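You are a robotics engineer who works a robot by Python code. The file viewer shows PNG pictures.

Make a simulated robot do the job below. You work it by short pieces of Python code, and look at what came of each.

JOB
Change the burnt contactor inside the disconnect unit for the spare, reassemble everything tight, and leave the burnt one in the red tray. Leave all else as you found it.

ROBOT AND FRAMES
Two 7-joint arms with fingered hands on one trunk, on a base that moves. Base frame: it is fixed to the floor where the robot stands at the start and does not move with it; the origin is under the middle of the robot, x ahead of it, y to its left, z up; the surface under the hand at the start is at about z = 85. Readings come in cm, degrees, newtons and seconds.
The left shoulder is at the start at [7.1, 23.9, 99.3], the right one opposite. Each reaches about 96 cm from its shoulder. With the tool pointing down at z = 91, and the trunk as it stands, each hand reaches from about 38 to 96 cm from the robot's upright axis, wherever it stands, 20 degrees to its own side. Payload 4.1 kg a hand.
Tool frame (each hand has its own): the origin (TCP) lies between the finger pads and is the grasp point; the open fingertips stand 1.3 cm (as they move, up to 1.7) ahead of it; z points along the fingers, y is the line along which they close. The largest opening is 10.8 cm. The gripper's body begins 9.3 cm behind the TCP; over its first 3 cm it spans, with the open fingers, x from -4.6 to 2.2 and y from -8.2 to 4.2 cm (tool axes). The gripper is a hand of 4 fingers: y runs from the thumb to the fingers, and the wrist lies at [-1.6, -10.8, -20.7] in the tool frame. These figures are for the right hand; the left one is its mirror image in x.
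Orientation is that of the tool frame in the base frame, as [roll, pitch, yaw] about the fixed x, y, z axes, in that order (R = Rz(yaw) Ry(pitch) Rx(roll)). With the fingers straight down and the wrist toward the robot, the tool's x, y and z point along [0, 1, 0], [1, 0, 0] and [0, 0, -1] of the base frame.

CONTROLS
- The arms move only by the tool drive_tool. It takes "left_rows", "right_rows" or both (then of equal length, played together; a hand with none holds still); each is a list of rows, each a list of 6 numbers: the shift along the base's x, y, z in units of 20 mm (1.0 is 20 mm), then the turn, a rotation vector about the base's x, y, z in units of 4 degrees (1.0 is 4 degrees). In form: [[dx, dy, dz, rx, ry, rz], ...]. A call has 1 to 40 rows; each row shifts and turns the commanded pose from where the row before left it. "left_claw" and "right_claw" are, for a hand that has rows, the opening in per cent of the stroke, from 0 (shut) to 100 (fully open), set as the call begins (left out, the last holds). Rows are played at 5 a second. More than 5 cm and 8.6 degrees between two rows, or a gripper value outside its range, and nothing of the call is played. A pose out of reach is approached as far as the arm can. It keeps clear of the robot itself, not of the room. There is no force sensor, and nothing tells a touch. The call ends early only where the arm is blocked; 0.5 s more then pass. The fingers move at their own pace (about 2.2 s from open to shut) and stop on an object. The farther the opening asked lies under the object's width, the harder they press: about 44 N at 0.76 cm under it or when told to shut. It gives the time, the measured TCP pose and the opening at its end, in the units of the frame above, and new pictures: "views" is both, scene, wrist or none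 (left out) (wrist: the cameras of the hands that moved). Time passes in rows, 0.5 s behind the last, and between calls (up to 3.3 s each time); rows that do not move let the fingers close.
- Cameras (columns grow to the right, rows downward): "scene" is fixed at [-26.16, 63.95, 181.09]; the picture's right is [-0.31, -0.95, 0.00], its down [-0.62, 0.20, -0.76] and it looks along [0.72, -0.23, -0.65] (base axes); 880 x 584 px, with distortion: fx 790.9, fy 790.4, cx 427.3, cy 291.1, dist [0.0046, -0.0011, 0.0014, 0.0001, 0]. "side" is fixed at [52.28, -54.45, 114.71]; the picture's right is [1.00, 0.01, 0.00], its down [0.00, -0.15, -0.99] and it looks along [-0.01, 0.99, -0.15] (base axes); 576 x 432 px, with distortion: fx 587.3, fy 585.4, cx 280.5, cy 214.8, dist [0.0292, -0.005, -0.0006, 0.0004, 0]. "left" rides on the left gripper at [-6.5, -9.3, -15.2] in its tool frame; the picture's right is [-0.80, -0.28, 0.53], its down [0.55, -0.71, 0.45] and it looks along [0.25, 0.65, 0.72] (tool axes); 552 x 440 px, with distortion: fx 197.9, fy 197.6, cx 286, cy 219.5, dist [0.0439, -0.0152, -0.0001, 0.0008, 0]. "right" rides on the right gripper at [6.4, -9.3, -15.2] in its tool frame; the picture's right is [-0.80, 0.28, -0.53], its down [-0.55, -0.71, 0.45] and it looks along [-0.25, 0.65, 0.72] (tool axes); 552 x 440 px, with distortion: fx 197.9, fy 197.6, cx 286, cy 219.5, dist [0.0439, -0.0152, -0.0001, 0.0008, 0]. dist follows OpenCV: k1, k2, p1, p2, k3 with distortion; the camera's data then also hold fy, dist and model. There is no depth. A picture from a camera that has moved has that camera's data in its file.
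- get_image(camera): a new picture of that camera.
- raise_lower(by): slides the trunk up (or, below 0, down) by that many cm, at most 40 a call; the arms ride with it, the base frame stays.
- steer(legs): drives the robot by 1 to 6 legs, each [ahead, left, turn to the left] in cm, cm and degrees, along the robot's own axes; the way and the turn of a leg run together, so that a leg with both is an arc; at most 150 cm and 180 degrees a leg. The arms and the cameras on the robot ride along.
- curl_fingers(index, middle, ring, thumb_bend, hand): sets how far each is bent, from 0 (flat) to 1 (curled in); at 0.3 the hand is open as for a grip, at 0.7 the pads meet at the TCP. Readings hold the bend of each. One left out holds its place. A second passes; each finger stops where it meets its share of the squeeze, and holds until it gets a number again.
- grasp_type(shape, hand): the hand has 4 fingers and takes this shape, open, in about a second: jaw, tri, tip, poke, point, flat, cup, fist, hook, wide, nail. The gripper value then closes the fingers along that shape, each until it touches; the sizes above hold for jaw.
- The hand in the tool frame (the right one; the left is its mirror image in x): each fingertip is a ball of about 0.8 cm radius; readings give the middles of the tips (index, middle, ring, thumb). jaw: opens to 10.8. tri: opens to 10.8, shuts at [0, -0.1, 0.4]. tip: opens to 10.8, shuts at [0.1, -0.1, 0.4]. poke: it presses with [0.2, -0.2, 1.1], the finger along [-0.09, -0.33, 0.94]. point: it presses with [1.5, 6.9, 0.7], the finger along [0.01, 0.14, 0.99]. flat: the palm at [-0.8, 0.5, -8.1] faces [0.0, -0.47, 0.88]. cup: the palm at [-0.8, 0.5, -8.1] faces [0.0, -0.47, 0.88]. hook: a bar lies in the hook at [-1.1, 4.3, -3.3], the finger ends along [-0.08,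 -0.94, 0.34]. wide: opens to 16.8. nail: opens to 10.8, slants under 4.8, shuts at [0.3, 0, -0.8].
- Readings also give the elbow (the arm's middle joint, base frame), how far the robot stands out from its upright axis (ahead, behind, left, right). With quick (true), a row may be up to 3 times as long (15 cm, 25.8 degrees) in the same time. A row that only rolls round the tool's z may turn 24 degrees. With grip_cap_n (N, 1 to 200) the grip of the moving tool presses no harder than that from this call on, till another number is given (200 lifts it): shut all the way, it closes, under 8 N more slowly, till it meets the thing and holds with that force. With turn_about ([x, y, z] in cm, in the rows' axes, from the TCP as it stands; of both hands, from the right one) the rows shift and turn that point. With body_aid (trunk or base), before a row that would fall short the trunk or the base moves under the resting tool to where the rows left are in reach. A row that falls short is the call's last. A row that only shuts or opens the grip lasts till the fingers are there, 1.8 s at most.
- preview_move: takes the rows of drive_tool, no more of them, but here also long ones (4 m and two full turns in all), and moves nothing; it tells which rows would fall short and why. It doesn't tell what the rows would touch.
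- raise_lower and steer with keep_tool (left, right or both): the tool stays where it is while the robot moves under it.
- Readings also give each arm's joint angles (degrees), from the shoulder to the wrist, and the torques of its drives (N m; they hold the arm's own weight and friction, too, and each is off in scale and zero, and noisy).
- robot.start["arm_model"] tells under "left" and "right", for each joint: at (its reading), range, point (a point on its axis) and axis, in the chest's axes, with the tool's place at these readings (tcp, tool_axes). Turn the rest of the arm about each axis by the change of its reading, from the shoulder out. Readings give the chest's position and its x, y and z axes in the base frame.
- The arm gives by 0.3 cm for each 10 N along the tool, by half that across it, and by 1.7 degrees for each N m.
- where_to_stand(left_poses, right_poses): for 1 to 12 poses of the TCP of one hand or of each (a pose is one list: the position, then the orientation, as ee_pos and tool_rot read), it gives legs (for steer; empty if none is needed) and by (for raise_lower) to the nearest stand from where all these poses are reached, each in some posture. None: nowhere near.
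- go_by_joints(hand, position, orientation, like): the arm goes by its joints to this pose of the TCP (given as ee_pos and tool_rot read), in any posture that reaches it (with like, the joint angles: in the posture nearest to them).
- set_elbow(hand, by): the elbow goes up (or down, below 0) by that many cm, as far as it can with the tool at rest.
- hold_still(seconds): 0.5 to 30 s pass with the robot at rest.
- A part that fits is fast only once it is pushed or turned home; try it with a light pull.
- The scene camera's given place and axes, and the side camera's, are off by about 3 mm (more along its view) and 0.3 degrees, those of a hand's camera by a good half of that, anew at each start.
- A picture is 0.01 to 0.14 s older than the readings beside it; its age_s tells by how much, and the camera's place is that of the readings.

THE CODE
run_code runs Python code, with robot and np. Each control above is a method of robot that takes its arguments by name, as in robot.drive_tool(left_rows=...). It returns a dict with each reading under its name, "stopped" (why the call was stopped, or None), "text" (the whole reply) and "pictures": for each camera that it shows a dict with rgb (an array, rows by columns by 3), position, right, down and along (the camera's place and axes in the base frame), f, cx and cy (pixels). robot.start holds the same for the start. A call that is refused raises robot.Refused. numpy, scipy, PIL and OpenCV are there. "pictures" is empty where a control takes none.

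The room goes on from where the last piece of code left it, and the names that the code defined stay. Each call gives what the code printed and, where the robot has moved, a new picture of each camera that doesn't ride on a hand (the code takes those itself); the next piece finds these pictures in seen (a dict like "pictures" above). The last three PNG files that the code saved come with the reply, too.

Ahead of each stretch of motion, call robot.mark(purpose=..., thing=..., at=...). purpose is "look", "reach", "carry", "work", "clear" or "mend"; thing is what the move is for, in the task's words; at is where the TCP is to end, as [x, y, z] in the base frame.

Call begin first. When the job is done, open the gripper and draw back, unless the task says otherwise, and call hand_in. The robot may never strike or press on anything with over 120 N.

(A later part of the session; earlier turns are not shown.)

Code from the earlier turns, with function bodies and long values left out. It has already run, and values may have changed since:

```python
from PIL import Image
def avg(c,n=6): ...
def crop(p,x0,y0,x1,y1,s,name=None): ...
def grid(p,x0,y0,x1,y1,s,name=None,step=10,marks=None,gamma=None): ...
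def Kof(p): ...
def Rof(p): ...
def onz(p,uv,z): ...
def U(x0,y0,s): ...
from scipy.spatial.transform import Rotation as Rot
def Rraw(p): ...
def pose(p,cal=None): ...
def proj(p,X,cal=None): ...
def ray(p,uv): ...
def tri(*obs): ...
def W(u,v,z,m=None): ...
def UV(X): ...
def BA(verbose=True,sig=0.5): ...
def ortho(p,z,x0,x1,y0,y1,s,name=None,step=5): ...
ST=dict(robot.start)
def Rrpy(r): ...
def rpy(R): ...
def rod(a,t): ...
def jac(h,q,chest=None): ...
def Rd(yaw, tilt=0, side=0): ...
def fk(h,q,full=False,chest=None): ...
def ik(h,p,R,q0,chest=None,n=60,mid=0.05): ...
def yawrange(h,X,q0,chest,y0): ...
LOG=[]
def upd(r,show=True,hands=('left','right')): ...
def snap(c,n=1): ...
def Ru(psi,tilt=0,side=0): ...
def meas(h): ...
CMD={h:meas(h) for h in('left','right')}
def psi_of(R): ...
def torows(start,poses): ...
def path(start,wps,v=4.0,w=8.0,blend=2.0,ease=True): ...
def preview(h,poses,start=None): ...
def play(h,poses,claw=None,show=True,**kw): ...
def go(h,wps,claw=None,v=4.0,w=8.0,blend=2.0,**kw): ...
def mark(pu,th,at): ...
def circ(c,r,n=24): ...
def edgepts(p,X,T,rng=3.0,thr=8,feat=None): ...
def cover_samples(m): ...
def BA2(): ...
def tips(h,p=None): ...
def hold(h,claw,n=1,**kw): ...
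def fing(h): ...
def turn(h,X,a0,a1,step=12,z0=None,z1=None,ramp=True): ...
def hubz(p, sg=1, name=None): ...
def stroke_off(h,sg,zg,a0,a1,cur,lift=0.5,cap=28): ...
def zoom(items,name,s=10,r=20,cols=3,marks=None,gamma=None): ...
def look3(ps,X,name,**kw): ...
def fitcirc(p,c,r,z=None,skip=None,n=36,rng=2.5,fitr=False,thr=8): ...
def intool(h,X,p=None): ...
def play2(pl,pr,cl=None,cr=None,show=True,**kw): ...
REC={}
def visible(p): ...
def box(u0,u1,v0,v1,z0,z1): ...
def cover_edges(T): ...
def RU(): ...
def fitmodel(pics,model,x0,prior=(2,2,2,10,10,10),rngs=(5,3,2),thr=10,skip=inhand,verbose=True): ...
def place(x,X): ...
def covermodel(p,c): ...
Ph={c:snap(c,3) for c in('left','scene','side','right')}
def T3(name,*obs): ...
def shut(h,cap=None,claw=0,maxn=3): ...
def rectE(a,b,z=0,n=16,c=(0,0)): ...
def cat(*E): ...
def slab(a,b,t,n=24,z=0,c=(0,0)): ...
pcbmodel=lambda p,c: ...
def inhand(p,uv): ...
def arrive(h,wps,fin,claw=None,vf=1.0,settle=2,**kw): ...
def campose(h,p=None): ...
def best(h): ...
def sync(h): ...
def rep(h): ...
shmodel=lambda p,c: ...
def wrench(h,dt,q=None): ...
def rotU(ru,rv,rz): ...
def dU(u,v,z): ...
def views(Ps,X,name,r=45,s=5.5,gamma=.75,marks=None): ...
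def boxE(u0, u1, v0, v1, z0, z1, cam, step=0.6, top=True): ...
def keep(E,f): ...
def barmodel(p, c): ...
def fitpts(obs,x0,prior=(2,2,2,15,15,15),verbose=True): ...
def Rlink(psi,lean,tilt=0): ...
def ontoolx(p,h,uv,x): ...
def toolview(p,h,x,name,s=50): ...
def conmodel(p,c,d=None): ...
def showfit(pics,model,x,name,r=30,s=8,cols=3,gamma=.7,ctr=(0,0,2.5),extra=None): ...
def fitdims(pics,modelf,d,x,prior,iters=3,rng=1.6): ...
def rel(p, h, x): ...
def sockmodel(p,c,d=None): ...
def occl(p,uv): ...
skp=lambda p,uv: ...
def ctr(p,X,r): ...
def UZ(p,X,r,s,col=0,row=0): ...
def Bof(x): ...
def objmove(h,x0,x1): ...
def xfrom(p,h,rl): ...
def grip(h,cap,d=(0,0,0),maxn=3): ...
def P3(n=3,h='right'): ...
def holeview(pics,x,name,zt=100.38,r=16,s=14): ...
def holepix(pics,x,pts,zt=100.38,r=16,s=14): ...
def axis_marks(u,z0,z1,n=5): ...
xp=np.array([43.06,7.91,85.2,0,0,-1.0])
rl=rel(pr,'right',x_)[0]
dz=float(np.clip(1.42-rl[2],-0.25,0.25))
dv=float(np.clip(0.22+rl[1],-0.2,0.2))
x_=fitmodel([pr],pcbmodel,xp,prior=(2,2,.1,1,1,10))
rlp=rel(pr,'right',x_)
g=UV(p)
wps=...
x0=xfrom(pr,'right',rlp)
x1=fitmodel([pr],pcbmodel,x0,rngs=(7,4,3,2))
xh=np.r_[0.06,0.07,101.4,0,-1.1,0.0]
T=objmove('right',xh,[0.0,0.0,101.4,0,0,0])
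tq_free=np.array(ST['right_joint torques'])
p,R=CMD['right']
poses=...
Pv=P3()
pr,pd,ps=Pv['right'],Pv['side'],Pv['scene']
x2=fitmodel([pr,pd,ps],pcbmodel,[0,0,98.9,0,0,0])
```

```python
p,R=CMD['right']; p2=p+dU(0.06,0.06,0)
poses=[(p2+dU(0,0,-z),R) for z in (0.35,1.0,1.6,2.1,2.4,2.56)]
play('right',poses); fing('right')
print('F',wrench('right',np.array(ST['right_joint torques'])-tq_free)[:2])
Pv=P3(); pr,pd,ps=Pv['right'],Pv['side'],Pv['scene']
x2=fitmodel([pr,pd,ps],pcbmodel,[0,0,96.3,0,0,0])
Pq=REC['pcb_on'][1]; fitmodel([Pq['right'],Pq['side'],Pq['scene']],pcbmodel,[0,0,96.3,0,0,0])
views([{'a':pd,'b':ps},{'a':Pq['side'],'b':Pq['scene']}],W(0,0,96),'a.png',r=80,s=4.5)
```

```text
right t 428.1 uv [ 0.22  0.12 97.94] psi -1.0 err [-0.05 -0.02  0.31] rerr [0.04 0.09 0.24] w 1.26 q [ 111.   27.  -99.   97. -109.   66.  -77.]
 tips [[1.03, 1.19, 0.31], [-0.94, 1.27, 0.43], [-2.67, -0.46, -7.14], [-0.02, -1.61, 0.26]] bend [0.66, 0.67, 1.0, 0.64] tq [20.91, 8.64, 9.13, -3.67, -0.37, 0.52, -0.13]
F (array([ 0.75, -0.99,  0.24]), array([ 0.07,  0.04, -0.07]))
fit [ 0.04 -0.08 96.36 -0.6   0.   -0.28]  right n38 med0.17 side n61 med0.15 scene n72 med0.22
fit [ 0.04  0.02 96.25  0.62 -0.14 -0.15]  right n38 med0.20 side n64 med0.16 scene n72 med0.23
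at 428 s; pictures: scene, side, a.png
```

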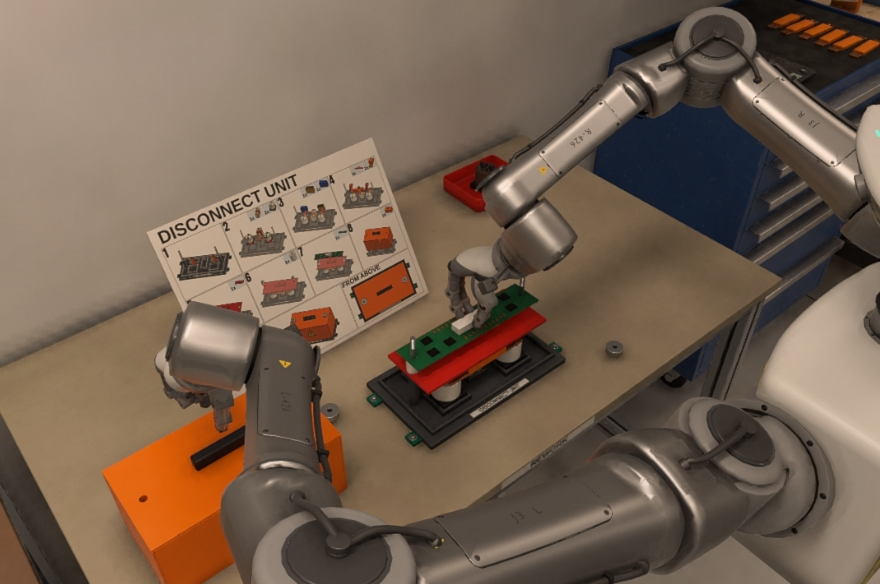

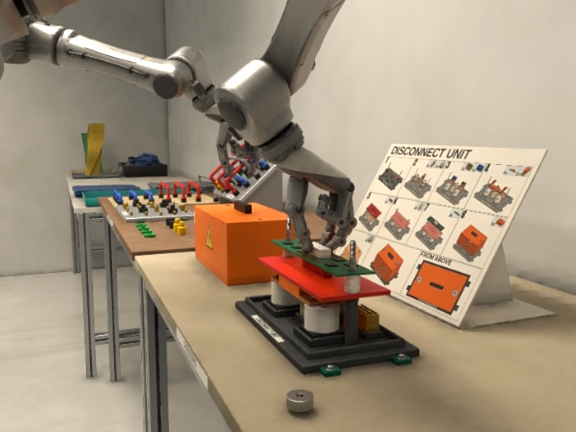

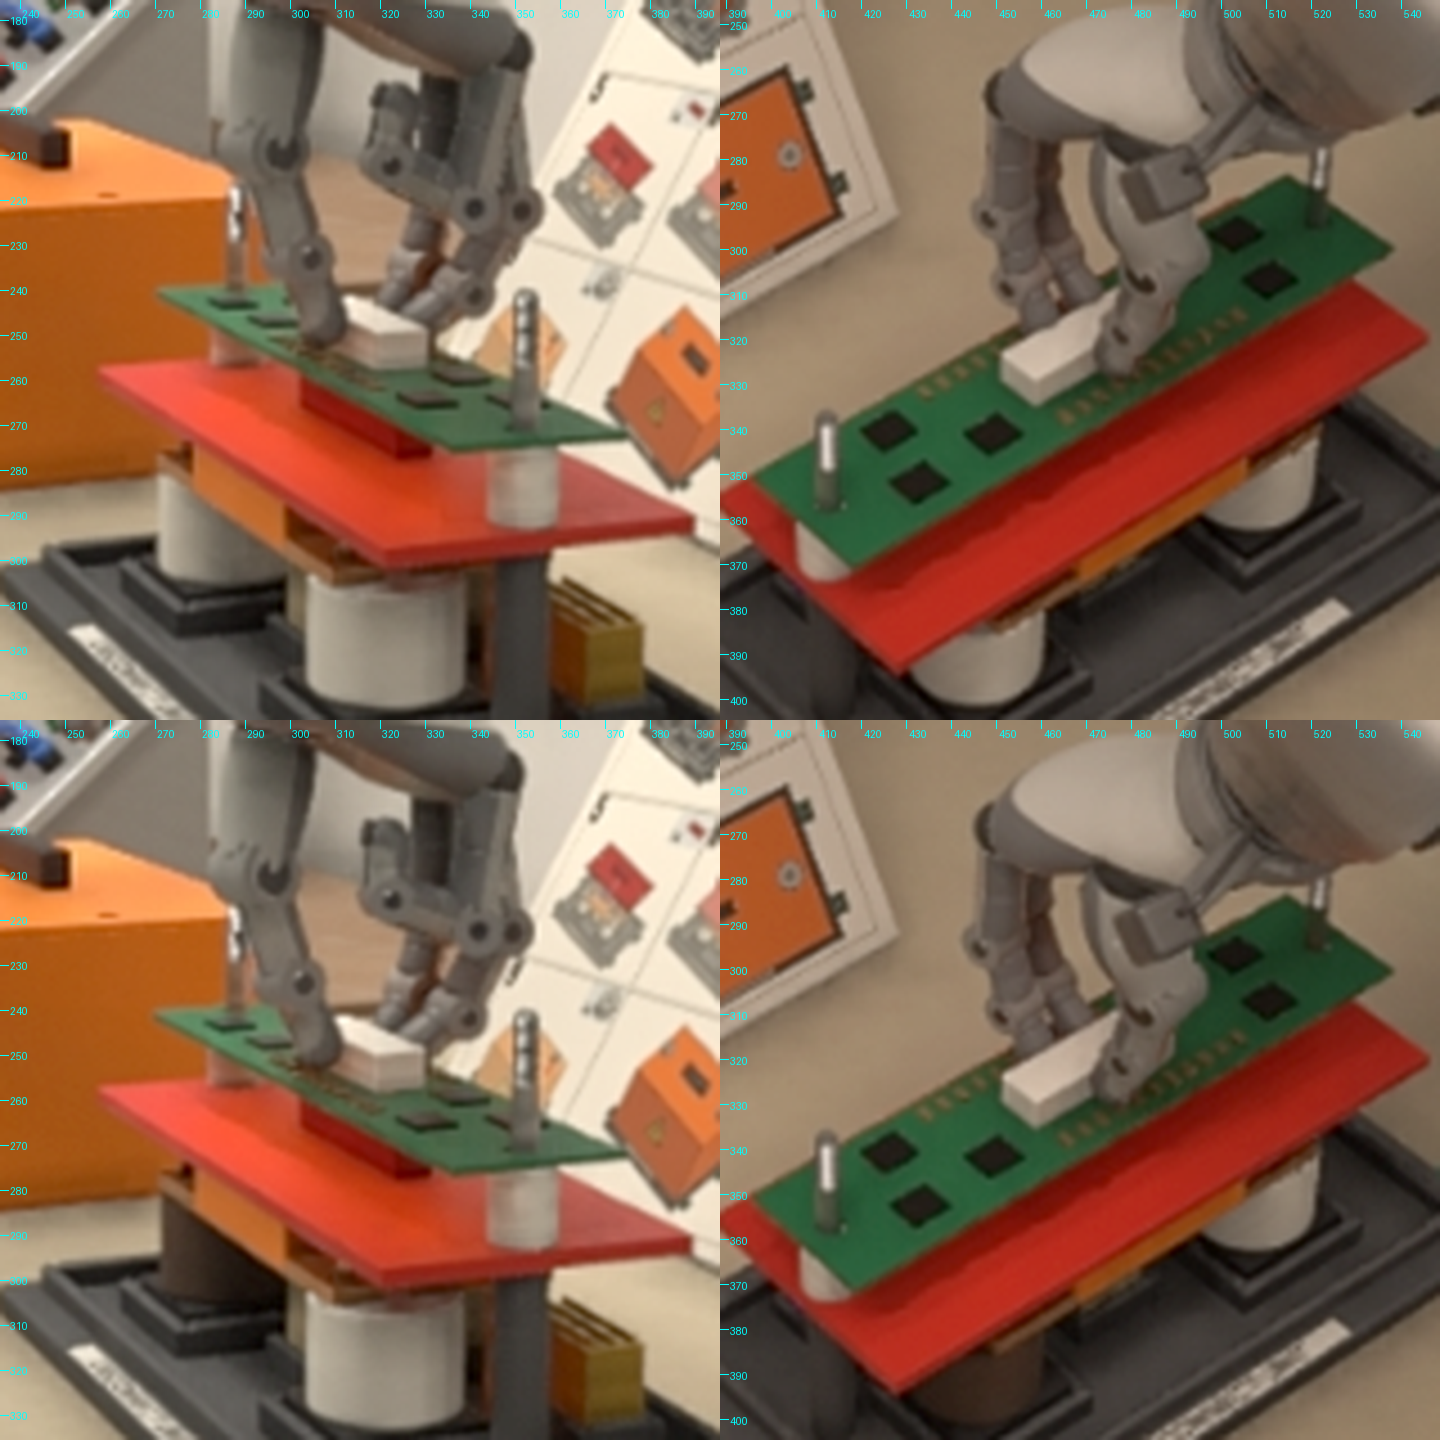

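```python
Pq=REC['cover_on'][1]
T=Pq['right']['Tright']; print(UV(T[0]),psi_of(T[1]))
ims=[Image.fromarray(Pq[k]['rgb']) for k in ('left','side','right')]
out=Image.new('RGB',(552+576+552,440)); x=0
for im in ims: out.paste(im,(x,0)); x+=im.width
out.save('a.png')
print(Pq['left']['Fleft'])
for L in LOG:
    if 'left_fingertips' in L and 120<L['time_s']<175:
        F=np.array(L['left_fingertips'])
        print(L['time_s'],UV(L['left_ee_pos']).round(1),L['left_grip_width'],F[0].round(2),F[1].round(2),F[3].round(2),UV(L['right_ee_pos']).round(1), np.round(L['left_joint angles']), L['left_joint torques'])
```

```text
[ 26.78  -6.93 105.49] 24.563264516866468
[[-0.89  2.12  0.44]
 [ 0.99  2.22  0.4 ]
 [ 2.69 -0.8  -5.98]
 [ 0.07 -2.34  0.3 ]]
120.5 [-11.2   0.3 100.6] 4.46 [-0.91  2.99  0.25] [0.91 3.14 0.45] [ 0.26 -3.02  0.29] [ 26.8  -7.  105.6] [ 107.   51. -104.  121.   93.  -98.  168.] [28.83, 3.92, 6.28, -1.81, -1.46, -0.73, 0.23]
124.5 [-11.2   0.3 100.7] 4.46 [-0.91  2.99  0.25] [0.91 3.14 0.45] [ 0.26 -3.02  0.29] [ 26.8  -7.  105.6] [ 100.   48.  -95.  102.  117. -107. -159.] [32.01, 4.49, 6.85, -1.99, -1.07, -0.78, 0.22]
126.2 [-11.2   0.3 100.6] 1.96 [-1.06  1.76  0.36] [1.21 1.8  0.38] [ 0.03 -1.76  0.17] [ 26.8  -7.  105.6] [ 100.   48.  -95.  102.  117. -107. -159.] [32.86, 5.12, 7.18, -2.38, -1.14, -0.73, 0.22]
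131.7 [-11.1   0.1 101. ] 1.75 [-0.9   1.74  0.38] [1.02 1.74 0.52] [ 0.14 -1.93  0.33] [ 26.8  -7.  105.6] [ 107.   51. -105.  122.   94.  -98.  168.] [34.3, 4.87, 7.93, -3.12, -2.77, -1.48, 0.35]
132.8 [-11.2   0.2 100.8] 4.0 [-0.89  2.8   0.32] [1.   2.86 0.39] [ 0.18 -2.78  0.23] [ 26.8  -7.  105.6] [ 107.   51. -105.  121.   93.  -98.  168.] [28.73, 3.99, 5.99, -1.48, -1.45, -0.78, 0.24]
136.2 [-11.2   0.1 100.3] 4.6 [-0.93  2.95  0.36] [1.   2.95 0.38] [ 0.25 -3.03  0.33] [ 26.8  -7.  105.6] [  90.   56.  -83.   91.  136.  -94. -108.] [32.54, 5.09, 7.94, -1.34, -0.21, -0.33, 0.33]
137.7 [-11.2   0.2 100.3] 2.2 [-1.09  1.68  0.41] [0.86 1.63 0.44] [ 0.08 -2.02  0.3 ] [ 26.8  -7.  105.6] [  90.   56.  -83.   91.  136.  -94. -107.] [32.62, 6.32, 7.45, -1.45, -0.51, -0.29, 0.16]
141.8 [-11.2   0.  101.2] 1.96 [-0.83  1.65  0.35] [1.04 1.63 0.41] [ 0.12 -1.92  0.17] [ 26.8  -7.  105.6] [ 105.   52. -102.  122.   92. -100.  169.] [29.34, 3.85, 6.41, -1.81, -1.49, -0.86, 0.19]
146.7 [-22.5   6.9  87.4] 1.89 [-1.13  1.5   0.39] [0.87 1.61 0.41] [ 0.1  -2.04  0.26] [ 26.7  -6.9 105.6] [  82.   74. -113.  117.   31.  -46.  100.] [27.01, 5.06, 7.16, -0.44, -1.53, -0.18, 0.21]
147.6 [-22.6   7.1  86.8] 1.86 [-0.91  1.56  0.47] [0.92 1.62 0.4 ] [ 0.1  -2.04  0.26] [ 26.7  -6.9 105.6] [  81.   73. -113.  116.   29.  -46.  101.] [26.03, 5.91, 7.22, -0.04, -1.55, -0.13, 0.27]
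149.1 [-22.6   7.1  86.8] 4.28 [-0.91  2.85  0.43] [0.99 3.04 0.36] [ 0.19 -3.02  0.27] [ 26.7  -6.9 105.6] [  81.   73. -113.  116.   29.  -46.  101.] [25.64, 5.74, 6.68, -0.35, -1.46, -0.23, 0.23]
152.7 [ -0.1   0.  102.3] 4.28 [-0.91  2.85  0.43] [0.99 3.04 0.36] [ 0.19 -3.02  0.27] [ 26.8  -6.9 105.5] [ 106.   57. -106.  135.   54.  -69.  112.] [26.25, 4.31, 6.54, -1.8, -1.79, -0.26, 0.22]
153.8 [ 0.  -0.1 99.8] 4.28 [-0.91  2.85  0.43] [0.99 3.04 0.36] [ 0.19 -3.02  0.27] [ 26.8  -6.9 105.5] [ 102.   56. -107.  135.   49.  -69.  113.] [26.04, 4.04, 6.67, -1.01, -1.71, -0.17, 0.26]
154.5 [ 0.1 -0.1 99.9] 2.9 [-0.89  2.12  0.44] [0.99 2.22 0.4 ] [ 0.07 -2.34  0.3 ] [ 26.8  -6.9 105.5] [ 102.   56. -107.  135.   49.  -69.  113.] [25.96, 3.82, 6.31, -0.84, -1.22, -0.26, 0.28]
157.3 [  0.2  -0.  102.6] 0.76 [-0.95  1.38  0.5 ] [0.93 1.35 0.39] [-0.07 -1.17  0.19] [ 26.8  -6.9 105.5] [ 106.   57. -106.  135.   53.  -68.  111.] [28.32, 4.23, 8.06, -1.0, -2.33, -0.38, 0.4]
159.8 [  0.1  -0.1 117.4] 0.81 [-0.95  1.38  0.5 ] [0.93 1.35 0.39] [-0.07 -1.17  0.19] [ 26.8  -6.9 105.5] [122.  63. -98. 131.  79. -70.  97.] [26.11, 2.13, 7.73, -4.3, -2.83, -0.18, 0.37]
165.3 [-41.9   0.9 100.1] 0.75 [-1.05  1.28  0.35] [0.93 1.35 0.39] [-0.01 -1.19  0.29] [ 26.7  -7.  105.5] [  97.  103. -116.  119.   66.  -34.   50.] [19.74, 0.22, 9.59, -2.46, -1.71, 0.54, 0.21]
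166.6 [-41.8   1.   98.6] 0.74 [-1.05  1.18  0.41] [0.92 1.19 0.45] [ 0.07 -1.36  0.19] [ 26.7  -7.  105.5] [  95.  102. -117.  118.   62.  -32.   53.] [17.22, -0.32, 7.89, -1.4, -1.31, 0.28, 0.27]
168.5 [-41.8   0.8  98.5] 3.56 [-0.84  1.91  0.14] [0.98 2.02 0.02] [-0.08 -0.67 -0.3 ] [ 26.7  -7.  105.5] [  94.  102. -117.  118.   62.  -32.   53.] [17.44, 1.29, 8.43, -1.52, -1.28, 0.17, 0.27]
170.2 [-41.9   1.3 105.1] 4.15 [-1.    2.81  0.38] [0.83 2.86 0.47] [ 0.3  -2.93  0.28] [ 26.7  -7.  105.5] [ 101.  104. -111.  118.   76.  -41.   42.] [16.05, -1.0, 8.18, -2.22, -1.6, 0.34, 0.26]
172.8 [-41.9   1.3 105.1] 4.15 [-1.    2.81  0.38] [0.83 2.86 0.47] [ 0.3  -2.93  0.28] [  0.   -0.2 100.4] [ 101.  105. -111.  118.   76.  -41.   43.] [16.23, -1.56, 8.15, -1.69, -1.41, 0.44, 0.17]
174.5 [-41.9   1.3 105.1] 4.15 [-1.    2.81  0.38] [0.83 2.86 0.47] [ 0.3  -2.93  0.28] [ 0.1 -0.1 97.9] [ 101.  104. -111.  118.   75.  -41.   43.] [16.63, -0.95, 8.44, -1.89, -1.57, 0.3, 0.28]
at 428 s; pictures: a.png
```

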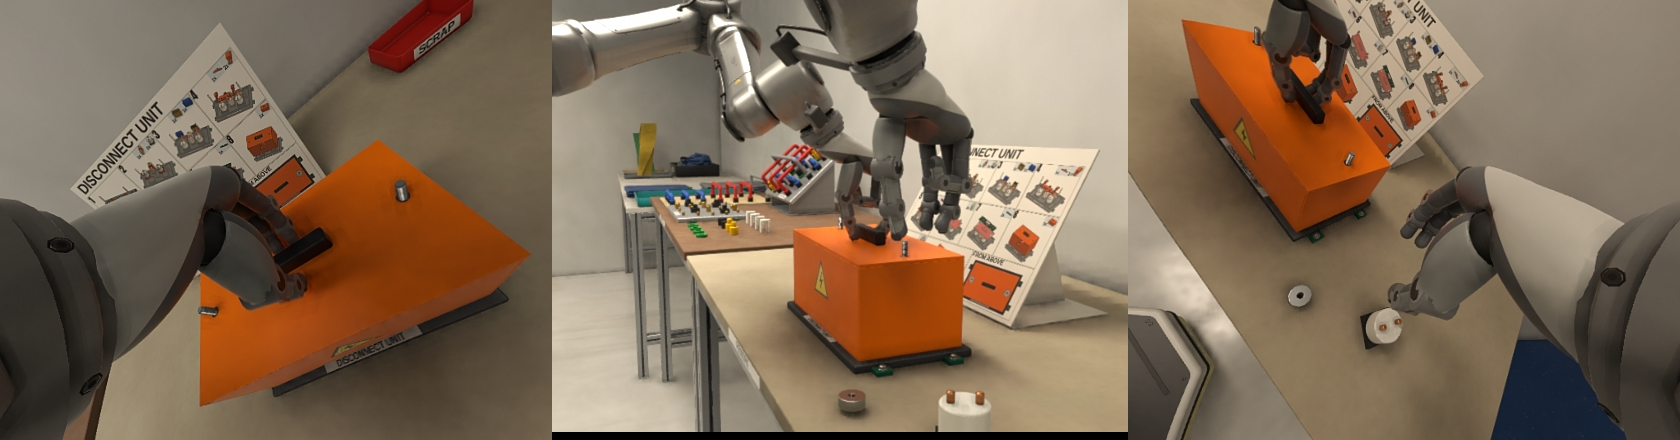

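```python
mark('clear','circuit board',W(25,4,104))
p,R=CMD['right']; g=UV(p)
play('right',[(p+dU(0,0.03,-0.08),R)]*3,claw=32,show=False); fing('right')
pl=snap('left',3); pd=snap('side',2); ps=snap('scene',2)
xc=fitmodel([pl,pd,ps],covermodel,[-41.85,0.9,97.2,0,0,0])
xcl=fitmodel([pl],covermodel,xc,prior=(1,1,.05,.2,.2,5))
showfit([pl,pd,ps],covermodel,xc,'a.png',r=130,s=2,cols=3,ctr=(0,0,-3))
print(UV(campose('left',pl)[0]), UV(CMD['left'][0]))
```

```text
tips [[0.92, 2.53, 0.5], [-0.98, 2.4, 0.34], [-2.68, -0.79, -5.97], [-0.26, -2.62, 0.35]] bend [0.57, 0.58, 0.95, 0.56] tq [20.79, 8.21, 8.9, -3.7, -0.44, 0.41, -0.19]
fit [-41.66   1.56  96.99   0.11  -0.14   0.34]  left n85 med0.13 side n88 med0.29 scene n77 med0.28
fit [-41.69   1.56  97.17   0.13   0.16   0.27]  left n82 med0.12
[-41.63   1.14 106.02] [-42.   1. 106.]
at 430 s; pictures: scene, side, a.png
```

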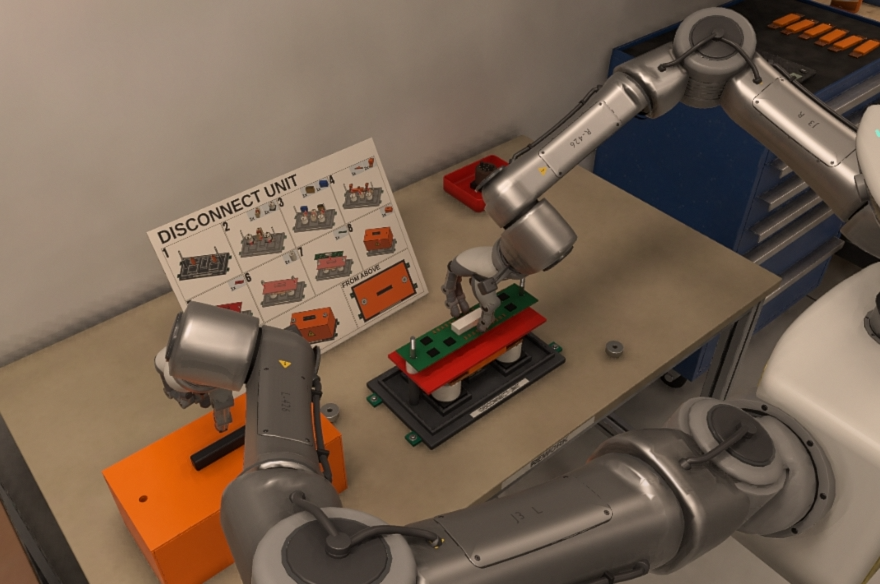

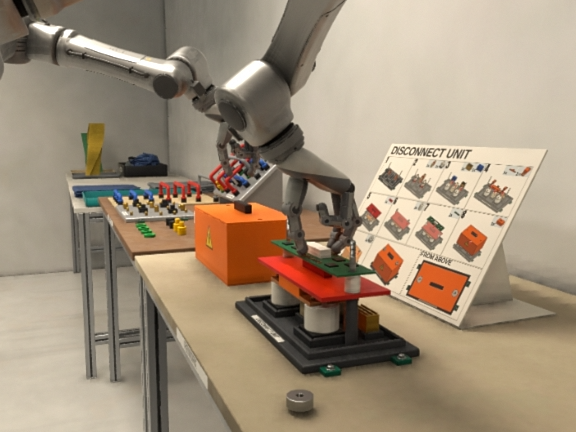

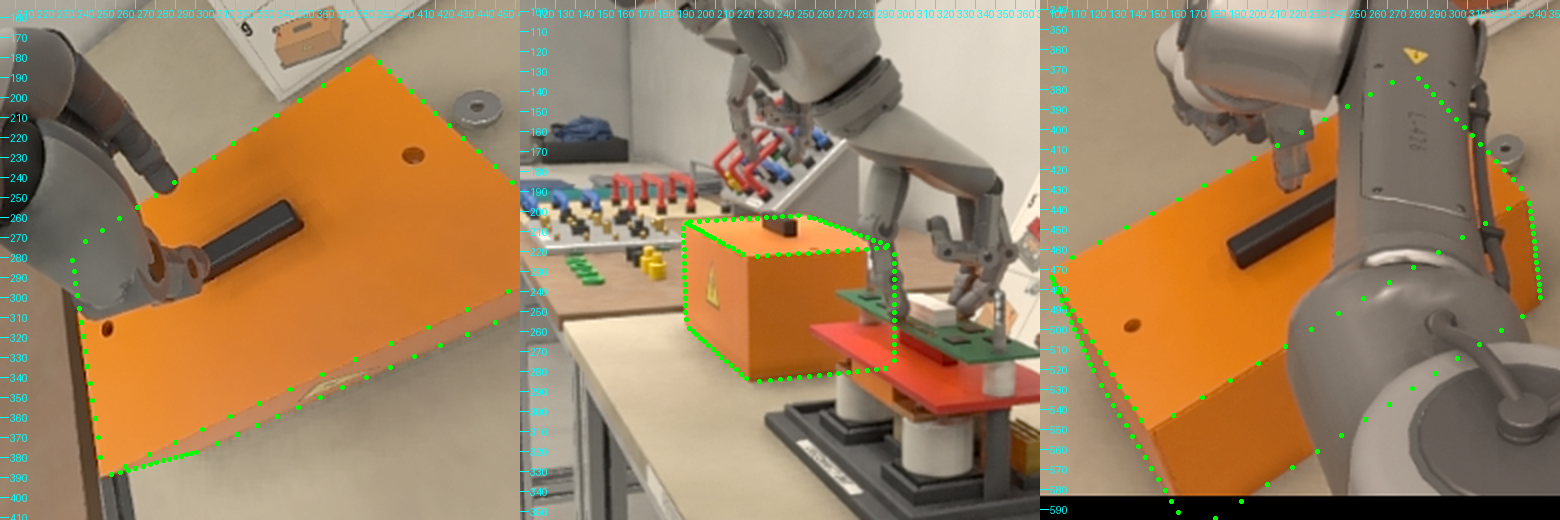

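```python
upd(robot.grasp_type(shape='tri',hand='left'),False)
mark('reach','cover',W(-41.68,1.6,98.65))
sync('left')
p,R=CMD['right']; g=UV(p)
prr=path(CMD['right'],[(W(g[0],g[1],100),R,1.8),(W(g[0]+0.5,g[1],104.5),R,3.2),(W(14,2.2,104.8),Ru(12),4),(W(25,4,104),Ru(25),4)],blend=2)
pll=path(CMD['left'],[(W(-41.68,1.6,100.9),Ru(0.3),0.6)],blend=2)
n=max(len(prr),len(pll))+1; print(len(prr),len(pll))
prr+= [prr[-1]]*(n-len(prr)); pll=pll+[pll[-1]]*(n-len(pll))
r=robot.preview_move(left_rows=torows(CMD['left'],pll),right_rows=torows(CMD['right'],prr)); print(r['text'][:200])
if 'every row' in r['text']:
    play2(pll,prr,34,None)
    fing('left')
    pl=snap('left',3); pr=snap('right',3); pd=snap('side',3); ps=snap('scene',3)
    xcl=fitmodel([pl],covermodel,xcl,prior=(1,1,.2,.3,.3,5)); print(rel(pl,'left',xcl)[0],UV(campose('left',pl)[0]))
    fitmodel([pr,pd,ps],pcbmodel,[0,0,96.3,0,0,0])
    Pin={'right':pr,'side':pd,'scene':ps}
    views([{'a':pd,'b':ps},{'a':Ph['side'],'b':Ph['scene']}],W(0,0,94),'a.png',r=85,s=4.5)
    Image.fromarray(pr['rgb']).save('r.png')
```

```text
11 11
every row is in reach
left fingertips at the last pose, as now bent (base frame): [[48.8, 71.1, 100.4], [48.1, 72.7, 100.5], [41.4, 71.9, 106.9], [37.2, 68.1, 100.7]]
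right fingertips at the last pose
left t 433.6 uv [-41.79   1.34 100.78] psi 0.3 err [-0.11 -0.26 -0.12] rerr [-0.12  0.1   0.03] w 3.66 q [  96.  102. -113.  118.   68.  -36.   49.]
right t 433.6 uv [ 25.07   4.   104.52] psi 25.2 err [ 0.07 -0.    0.52] rerr [0.09 0.11 0.17] w 3.51 q [ 104.   70. -101.  106.  -94.   42. -142.]
 tips [[-0.88, 2.62, 0.6], [0.98, 2.63, 0.36], [2.74, -0.87, -6.02], [0.21, -2.6, 0.23]] bend [0.56, 0.56, 0.95, 0.56] tq [17.49, 1.3, 7.67, -1.46, -1.44, 0.39, 0.22]
fit [-41.77   1.53  97.04   0.16   0.23   0.25]  left n88 med0.11
[-0.02  0.22  3.78] [-41.79   1.32 100.82]
fit [-0.03  0.13 96.26  0.54  0.1  -0.04]  right n80 med0.28 side n72 med0.29 scene n80 med0.40
at 434 s; pictures: scene, side, a.png, r.png
```

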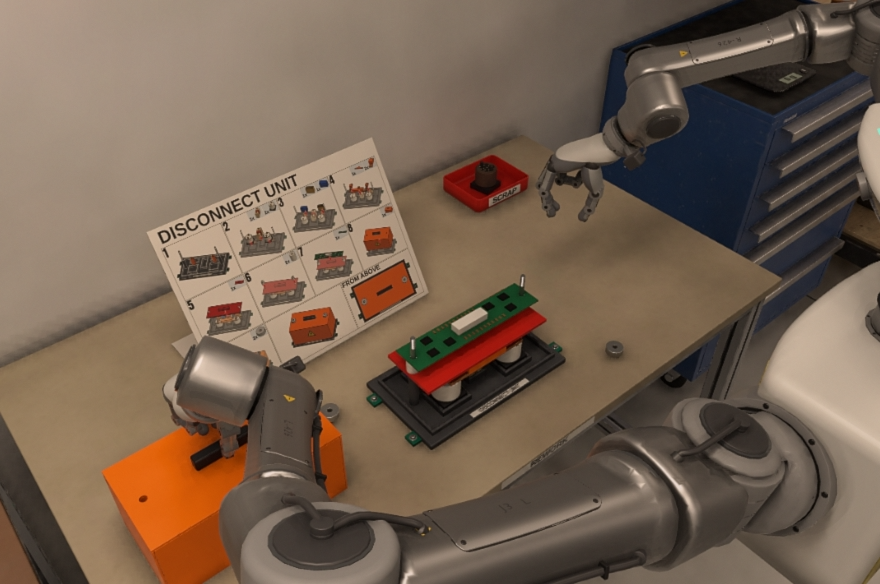

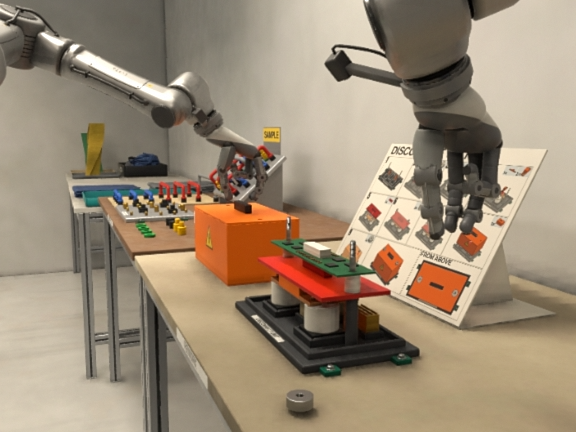

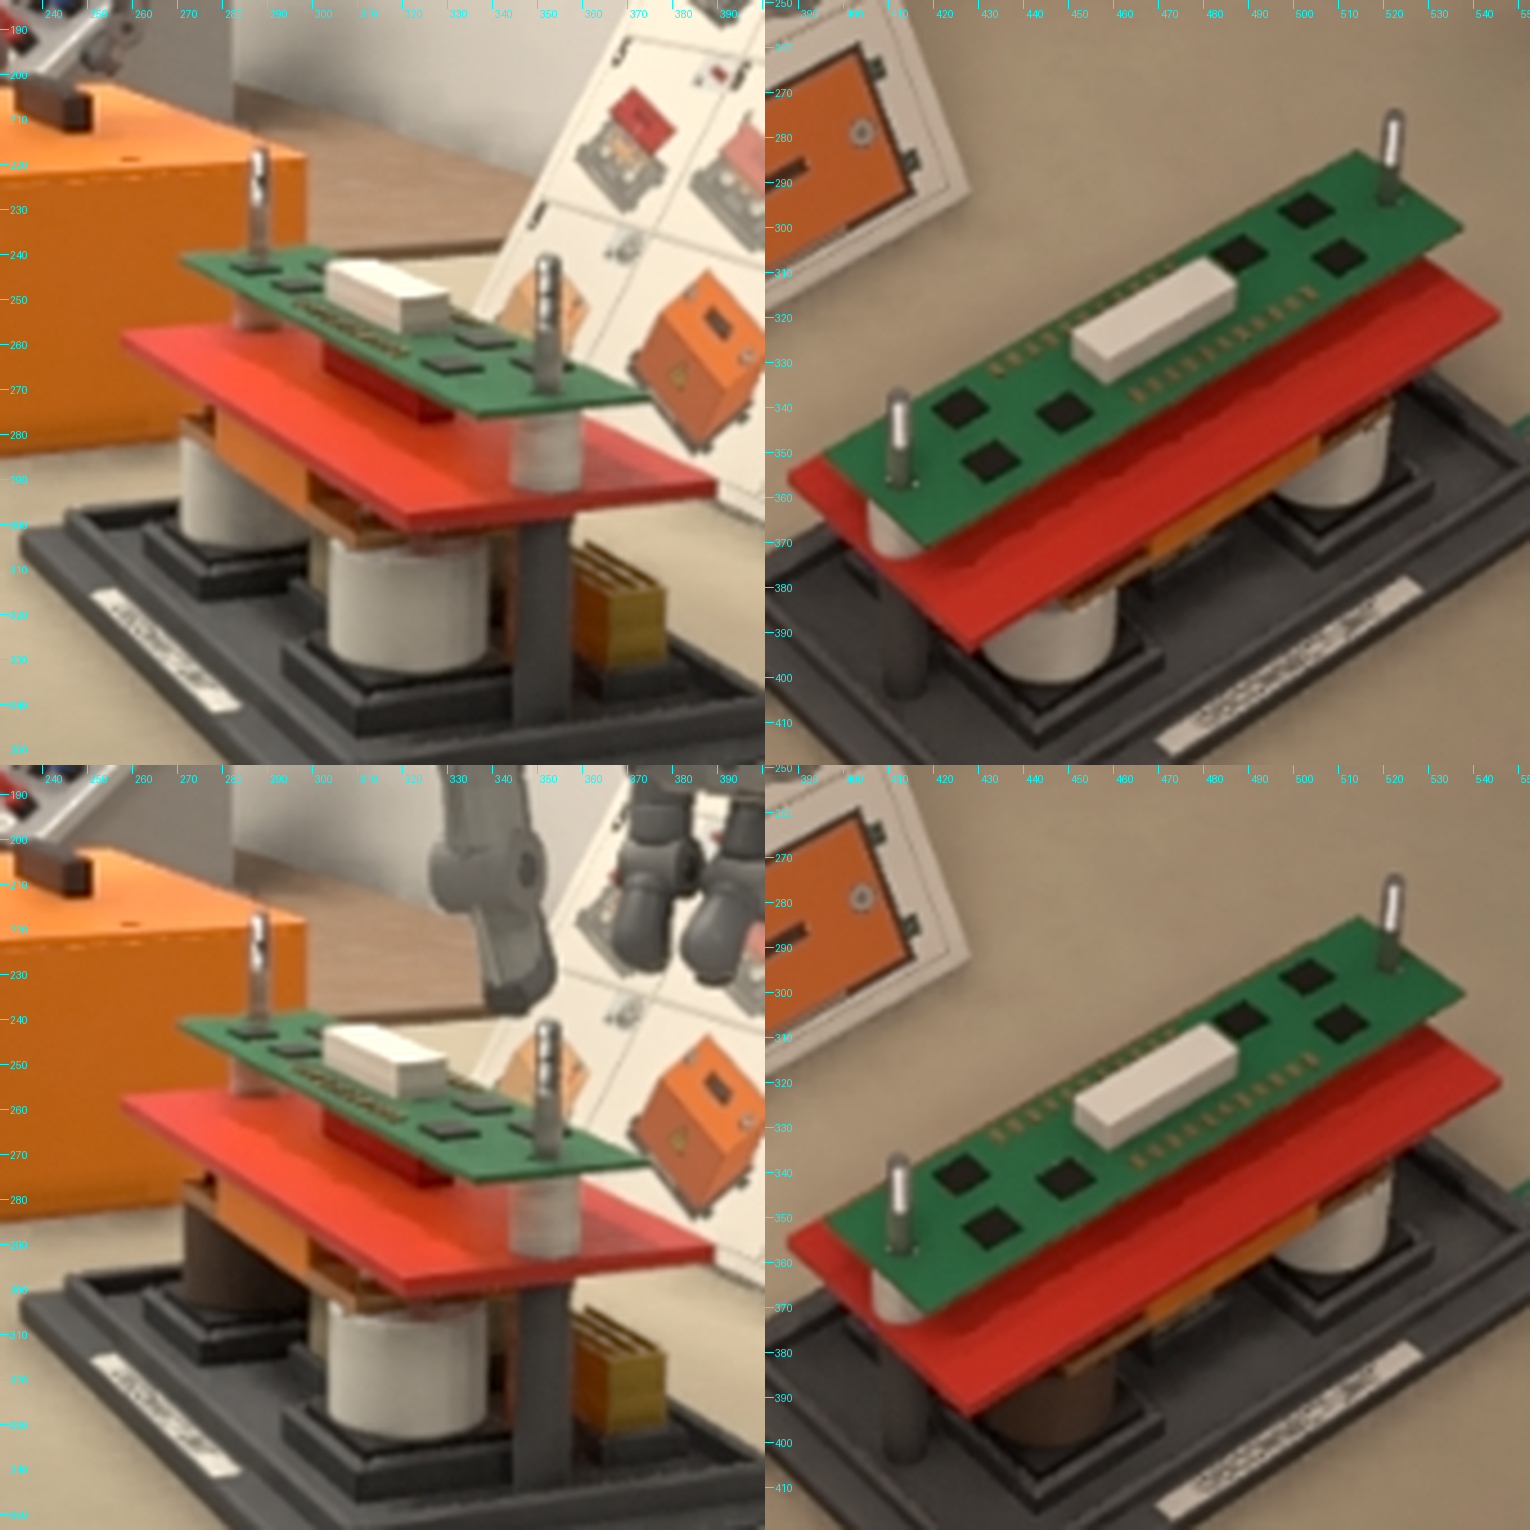

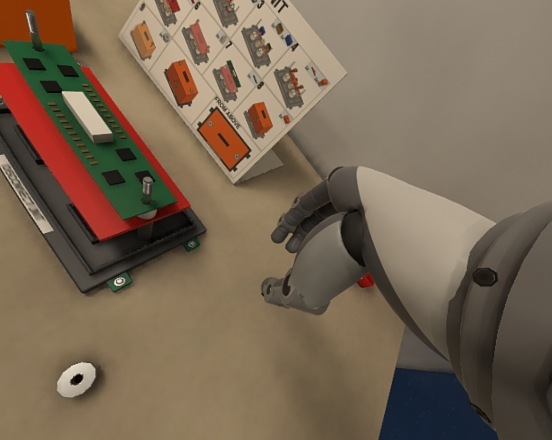

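```python
p,R=CMD['left']
poses=[(p+dU(0.02,0.25,-z),R) for z in (0.5,1.3,1.95,2.25)]
play('left',poses)
pl=snap('left',2); x_=fitmodel([pl],covermodel,xcl,prior=(1,1,.2,.3,.3,5)); rl=rel(pl,'left',x_)[0]; print(rl)
dz=float(np.clip(1.52-rl[2],-0.25,0.25)); dv=float(np.clip(0.03+rl[1],-0.2,0.2)); du=float(np.clip(rl[0],-0.2,0.2)); print(du,dv,dz)
grip('left',200,(0,dv,dz))
pl=snap('left',3); x_=fitmodel([pl],covermodel,x_,prior=(1,1,.2,2,2,5)); rlc=rel(pl,'left',x_); print(rlc[0])
showfit([pl],covermodel,x_,'a.png',r=200,s=2,cols=1,ctr=(0,0,-1))
```

```text
left t 434.9 uv [-41.84   1.53  98.66] psi 0.4 err [-0.18 -0.32  0.01] rerr [-0.19  0.08  0.05] w 3.66 q [  93.  101. -114.  117.   64.  -33.   52.]
fit [-41.71   1.48  97.15   0.11   0.14   0.31]  left n88 med0.11
[-0.15  0.    1.56]
-0.14919840200782108 0.0333595381696958 -0.043139006200871854
left t 437.3 uv [-41.85   1.52  98.67] psi 0.5 err [-0.19 -0.37  0.07] rerr [-0.3  -0.05  0.2 ] w 0.42 q [  93.  101. -114.  117.   63.  -33.   53.]
 tips [[-1.03, 1.14, 0.5], [0.95, 1.22, 0.4], [2.7, -0.45, -7.14], [-0.06, -1.39, 0.27]] bend [0.66, 0.67, 1.0, 0.66] tq [18.22, 1.51, 7.88, -0.89, -1.12, 0.41, 0.26]
fit [-41.69   1.37  97.15   0.15   0.13   0.23]  left n88 med0.13
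[-0.17 -0.1   1.56]
at 437 s; pictures: scene, side, a.png
```

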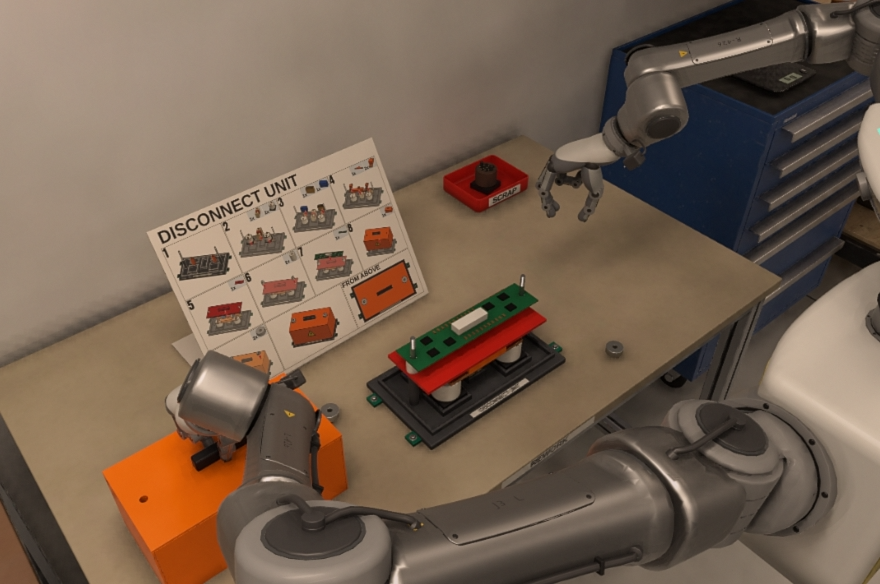

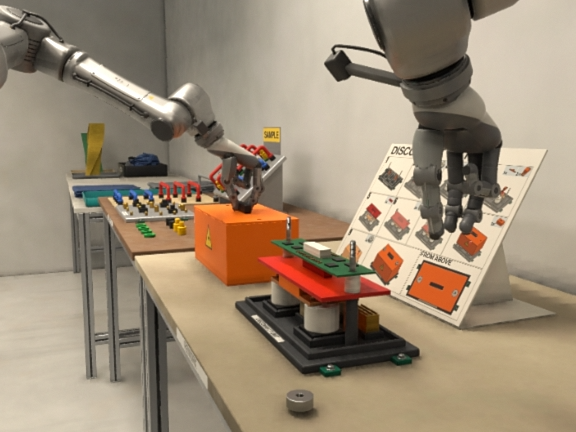

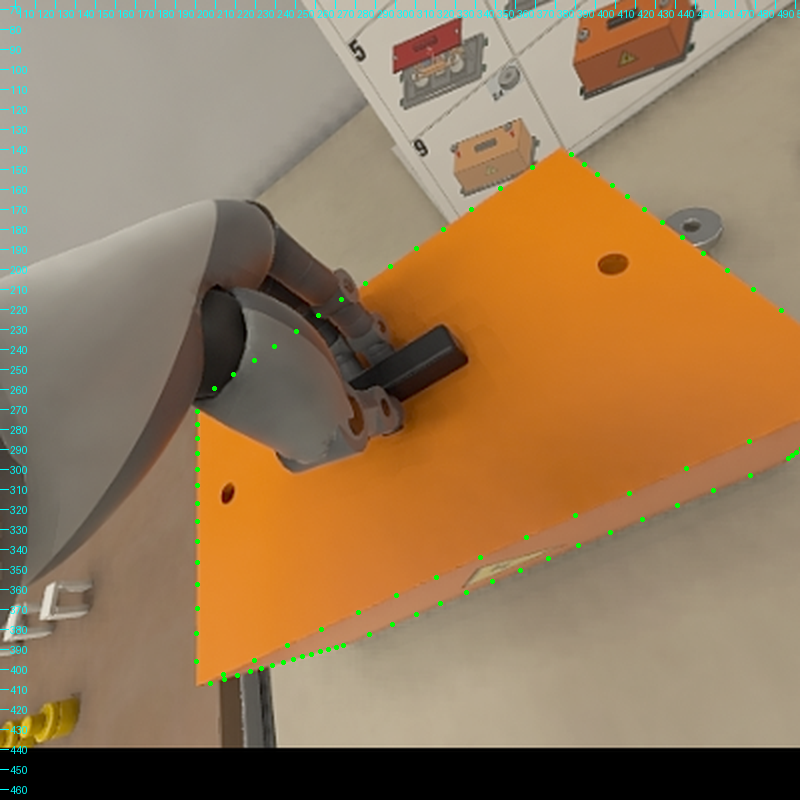

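```python
mark('carry','cover',W(-0.15,0.1,99.9))
p,R=CMD['left']; g=UV(p)
wps=[(W(g[0],g[1],102),R,1.5),(W(-39.5,1.5,112),R,3.0),(W(-33,1.2,117.5),R,3.0),(W(-3,0.3,117.6),Ru(0),3.2),(W(-0.15,0.2,117.2),Ru(0),1.6),(W(-0.15,0.2,115.9),Ru(0),0.9)]
poses=path(CMD['left'],wps,blend=2.5)
for p_,R_ in poses: print(UV(p_).round(1), end=' ')
ok=arrive('left',wps,None,settle=2,blend=2.5); fing('left')
def P4(n=3): return [snap(c,n) for c in ('left','right','side','scene')]
pl,pr,pd,ps=P4()
x0=xfrom(pl,'left',rlc); print(x0)
x1=fitmodel([pl],covermodel,x0,rngs=(8,5,3,2))
x2=fitmodel([pl,pd,ps],covermodel,x1)
showfit([pl,pd,ps],covermodel,x2,'a.png',r=140,s=2,cols=3,ctr=(0,0,-5))
```

```text
[-41.7   1.9  98.9] [-41.7   1.9  99.8] [-41.6   1.9 101.3] [-41.3   1.8 103.4] [-40.8   1.7 106.1] [-40.2   1.6 108.9] [-39.1   1.5 111.5] [-37.4   1.4 113.8] [-35.1   1.3 115.7] [-32.5   1.2 117. ] [-29.7   1.1 117.5] [-26.5   1.  117.5] [-23.3   0.9 117.5] [-20.3   0.8 117.5] [-17.1   0.7 117.6] [-13.9   0.6 117.6] [-10.7   0.5 117.6] [ -7.5   0.4 117.6] [ -4.7   0.4 117.6] [ -2.3   0.3 117.5] [ -0.9   0.2 117.1] [ -0.3   0.2 116.6] [ -0.2   0.2 116.1] [ -0.2   0.2 115.9] left t 443.7 uv [ -0.23   0.04 115.85] psi 0.4 err [-0.08 -0.16 -0.05] rerr [-0.16  0.17  0.39] w 0.42 q [119.  62. -97. 132.  76. -71.  98.]
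 tips [[-1.03, 1.14, 0.5], [0.95, 1.22, 0.4], [2.73, -0.41, -7.09], [0.02, -1.37, 0.25]] bend [0.66, 0.67, 1.0, 0.66] tq [26.49, 3.0, 7.67, -3.92, -2.84, -0.22, 0.39]
[ -0.14  -0.14 114.35  -0.05   0.35   0.21]
fit [ -0.18  -0.14 114.32  -1.54   1.76  -0.27]  left n85 med0.09
fit [ -0.18  -0.13 114.3   -1.58   1.73  -0.26]  left n86 med0.11 side n101 med0.32 scene n57 med0.52
at 444 s; pictures: scene, side, a.png
```

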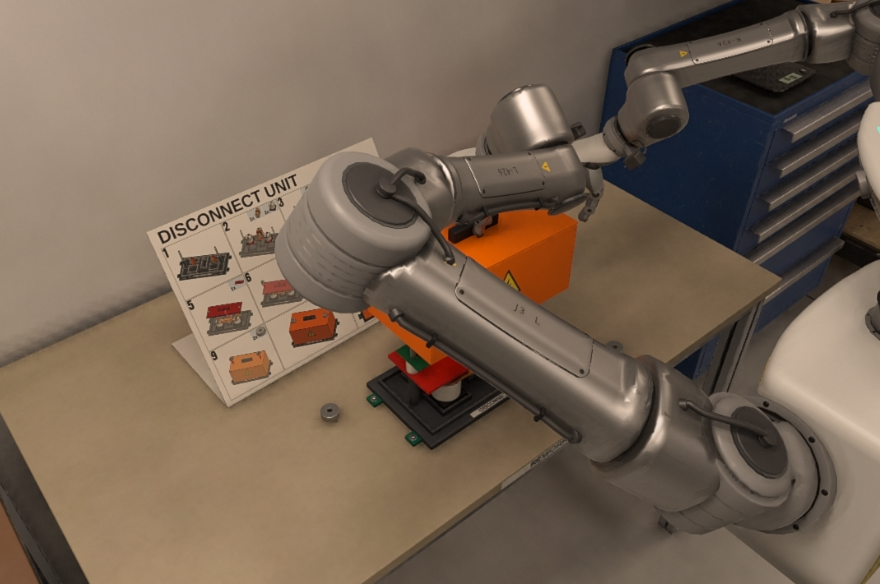

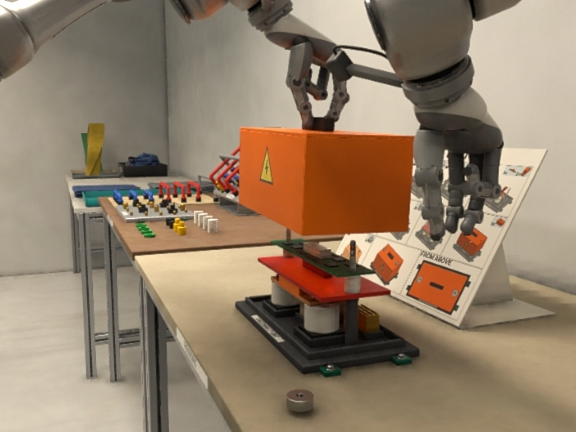

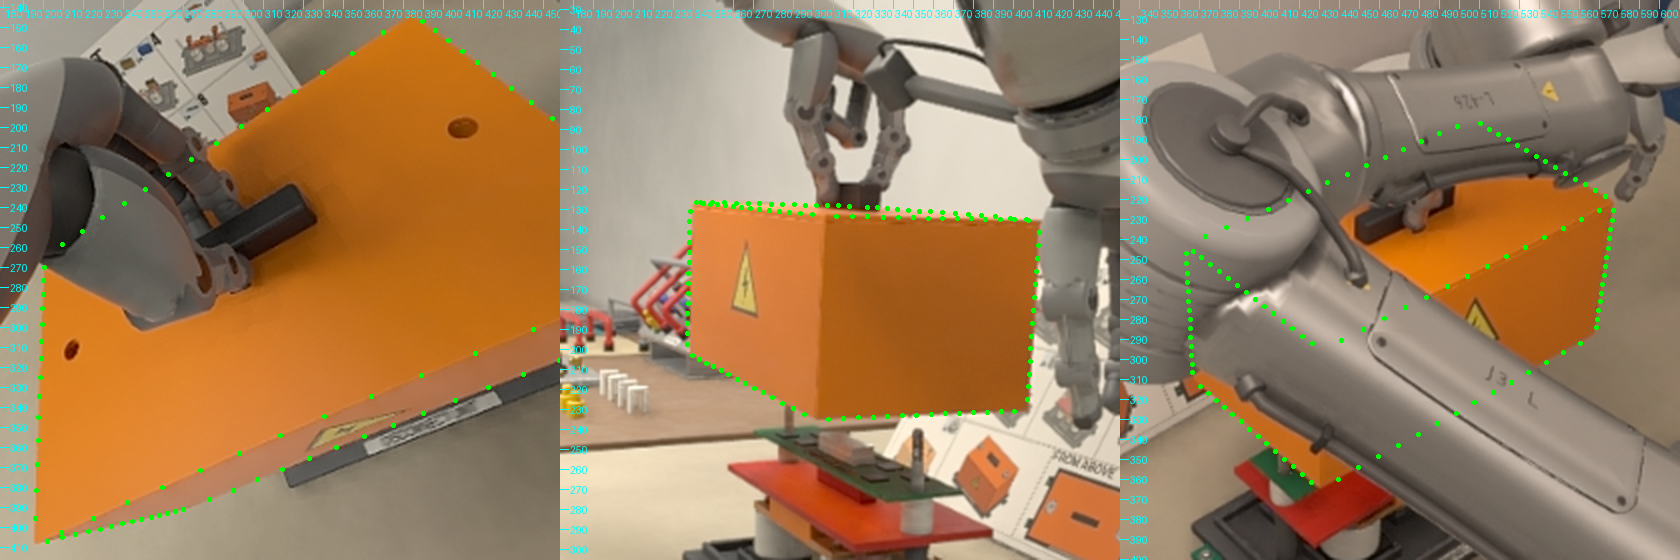

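```python
Pq=REC['cover_on'][1]; xref=fitmodel([Pq['left'],Pq['side'],Pq['right']],covermodel,[0,0,98.33,0,0,0])
T=objmove('left',x2,[0,0,109.6,0,0,0])
poses=path(CMD['left'],[T],v=1.2,w=1,blend=1.5)
play('left',poses+[poses[-1]]); fing('left')
pl,pr,pd,ps=P4()
x1=fitmodel([pl],covermodel,[0,0,109.6,0,0,0])
x2=fitmodel([pl,pd,ps,pr],covermodel,x1)
showfit([pl,pd,pr],covermodel,x2,'a.png',r=140,s=2,cols=3,ctr=(0,0,-5))
```

```text
fit [-0.14  0.04 98.28 -0.11  0.06  0.06]  left n84 med0.16 side n101 med0.22 right n101 med0.15
left t 445.6 uv [ -0.28   0.01 111.08] psi 0.4 err [-0.25 -0.27 -0.12] rerr [0.29 0.32 0.17] w 0.41 q [ 113.   62. -100.  135.   65.  -69.  105.]
 tips [[-1.03, 1.14, 0.5], [0.95, 1.22, 0.4], [2.73, -0.41, -7.09], [0.02, -1.37, 0.25]] bend [0.66, 0.67, 1.0, 0.66] tq [28.07, 3.44, 8.0, -2.99, -2.62, -0.24, 0.28]
fit [ -0.11  -0.   109.52   0.1    0.64  -0.32]  left n88 med0.08
fit [ -0.08  -0.01 109.54   0.07   0.62  -0.31]  left n88 med0.20 side n103 med0.23 scene n47 med0.16 right n59 med0.36
at 446 s; pictures: scene, side, a.png
```

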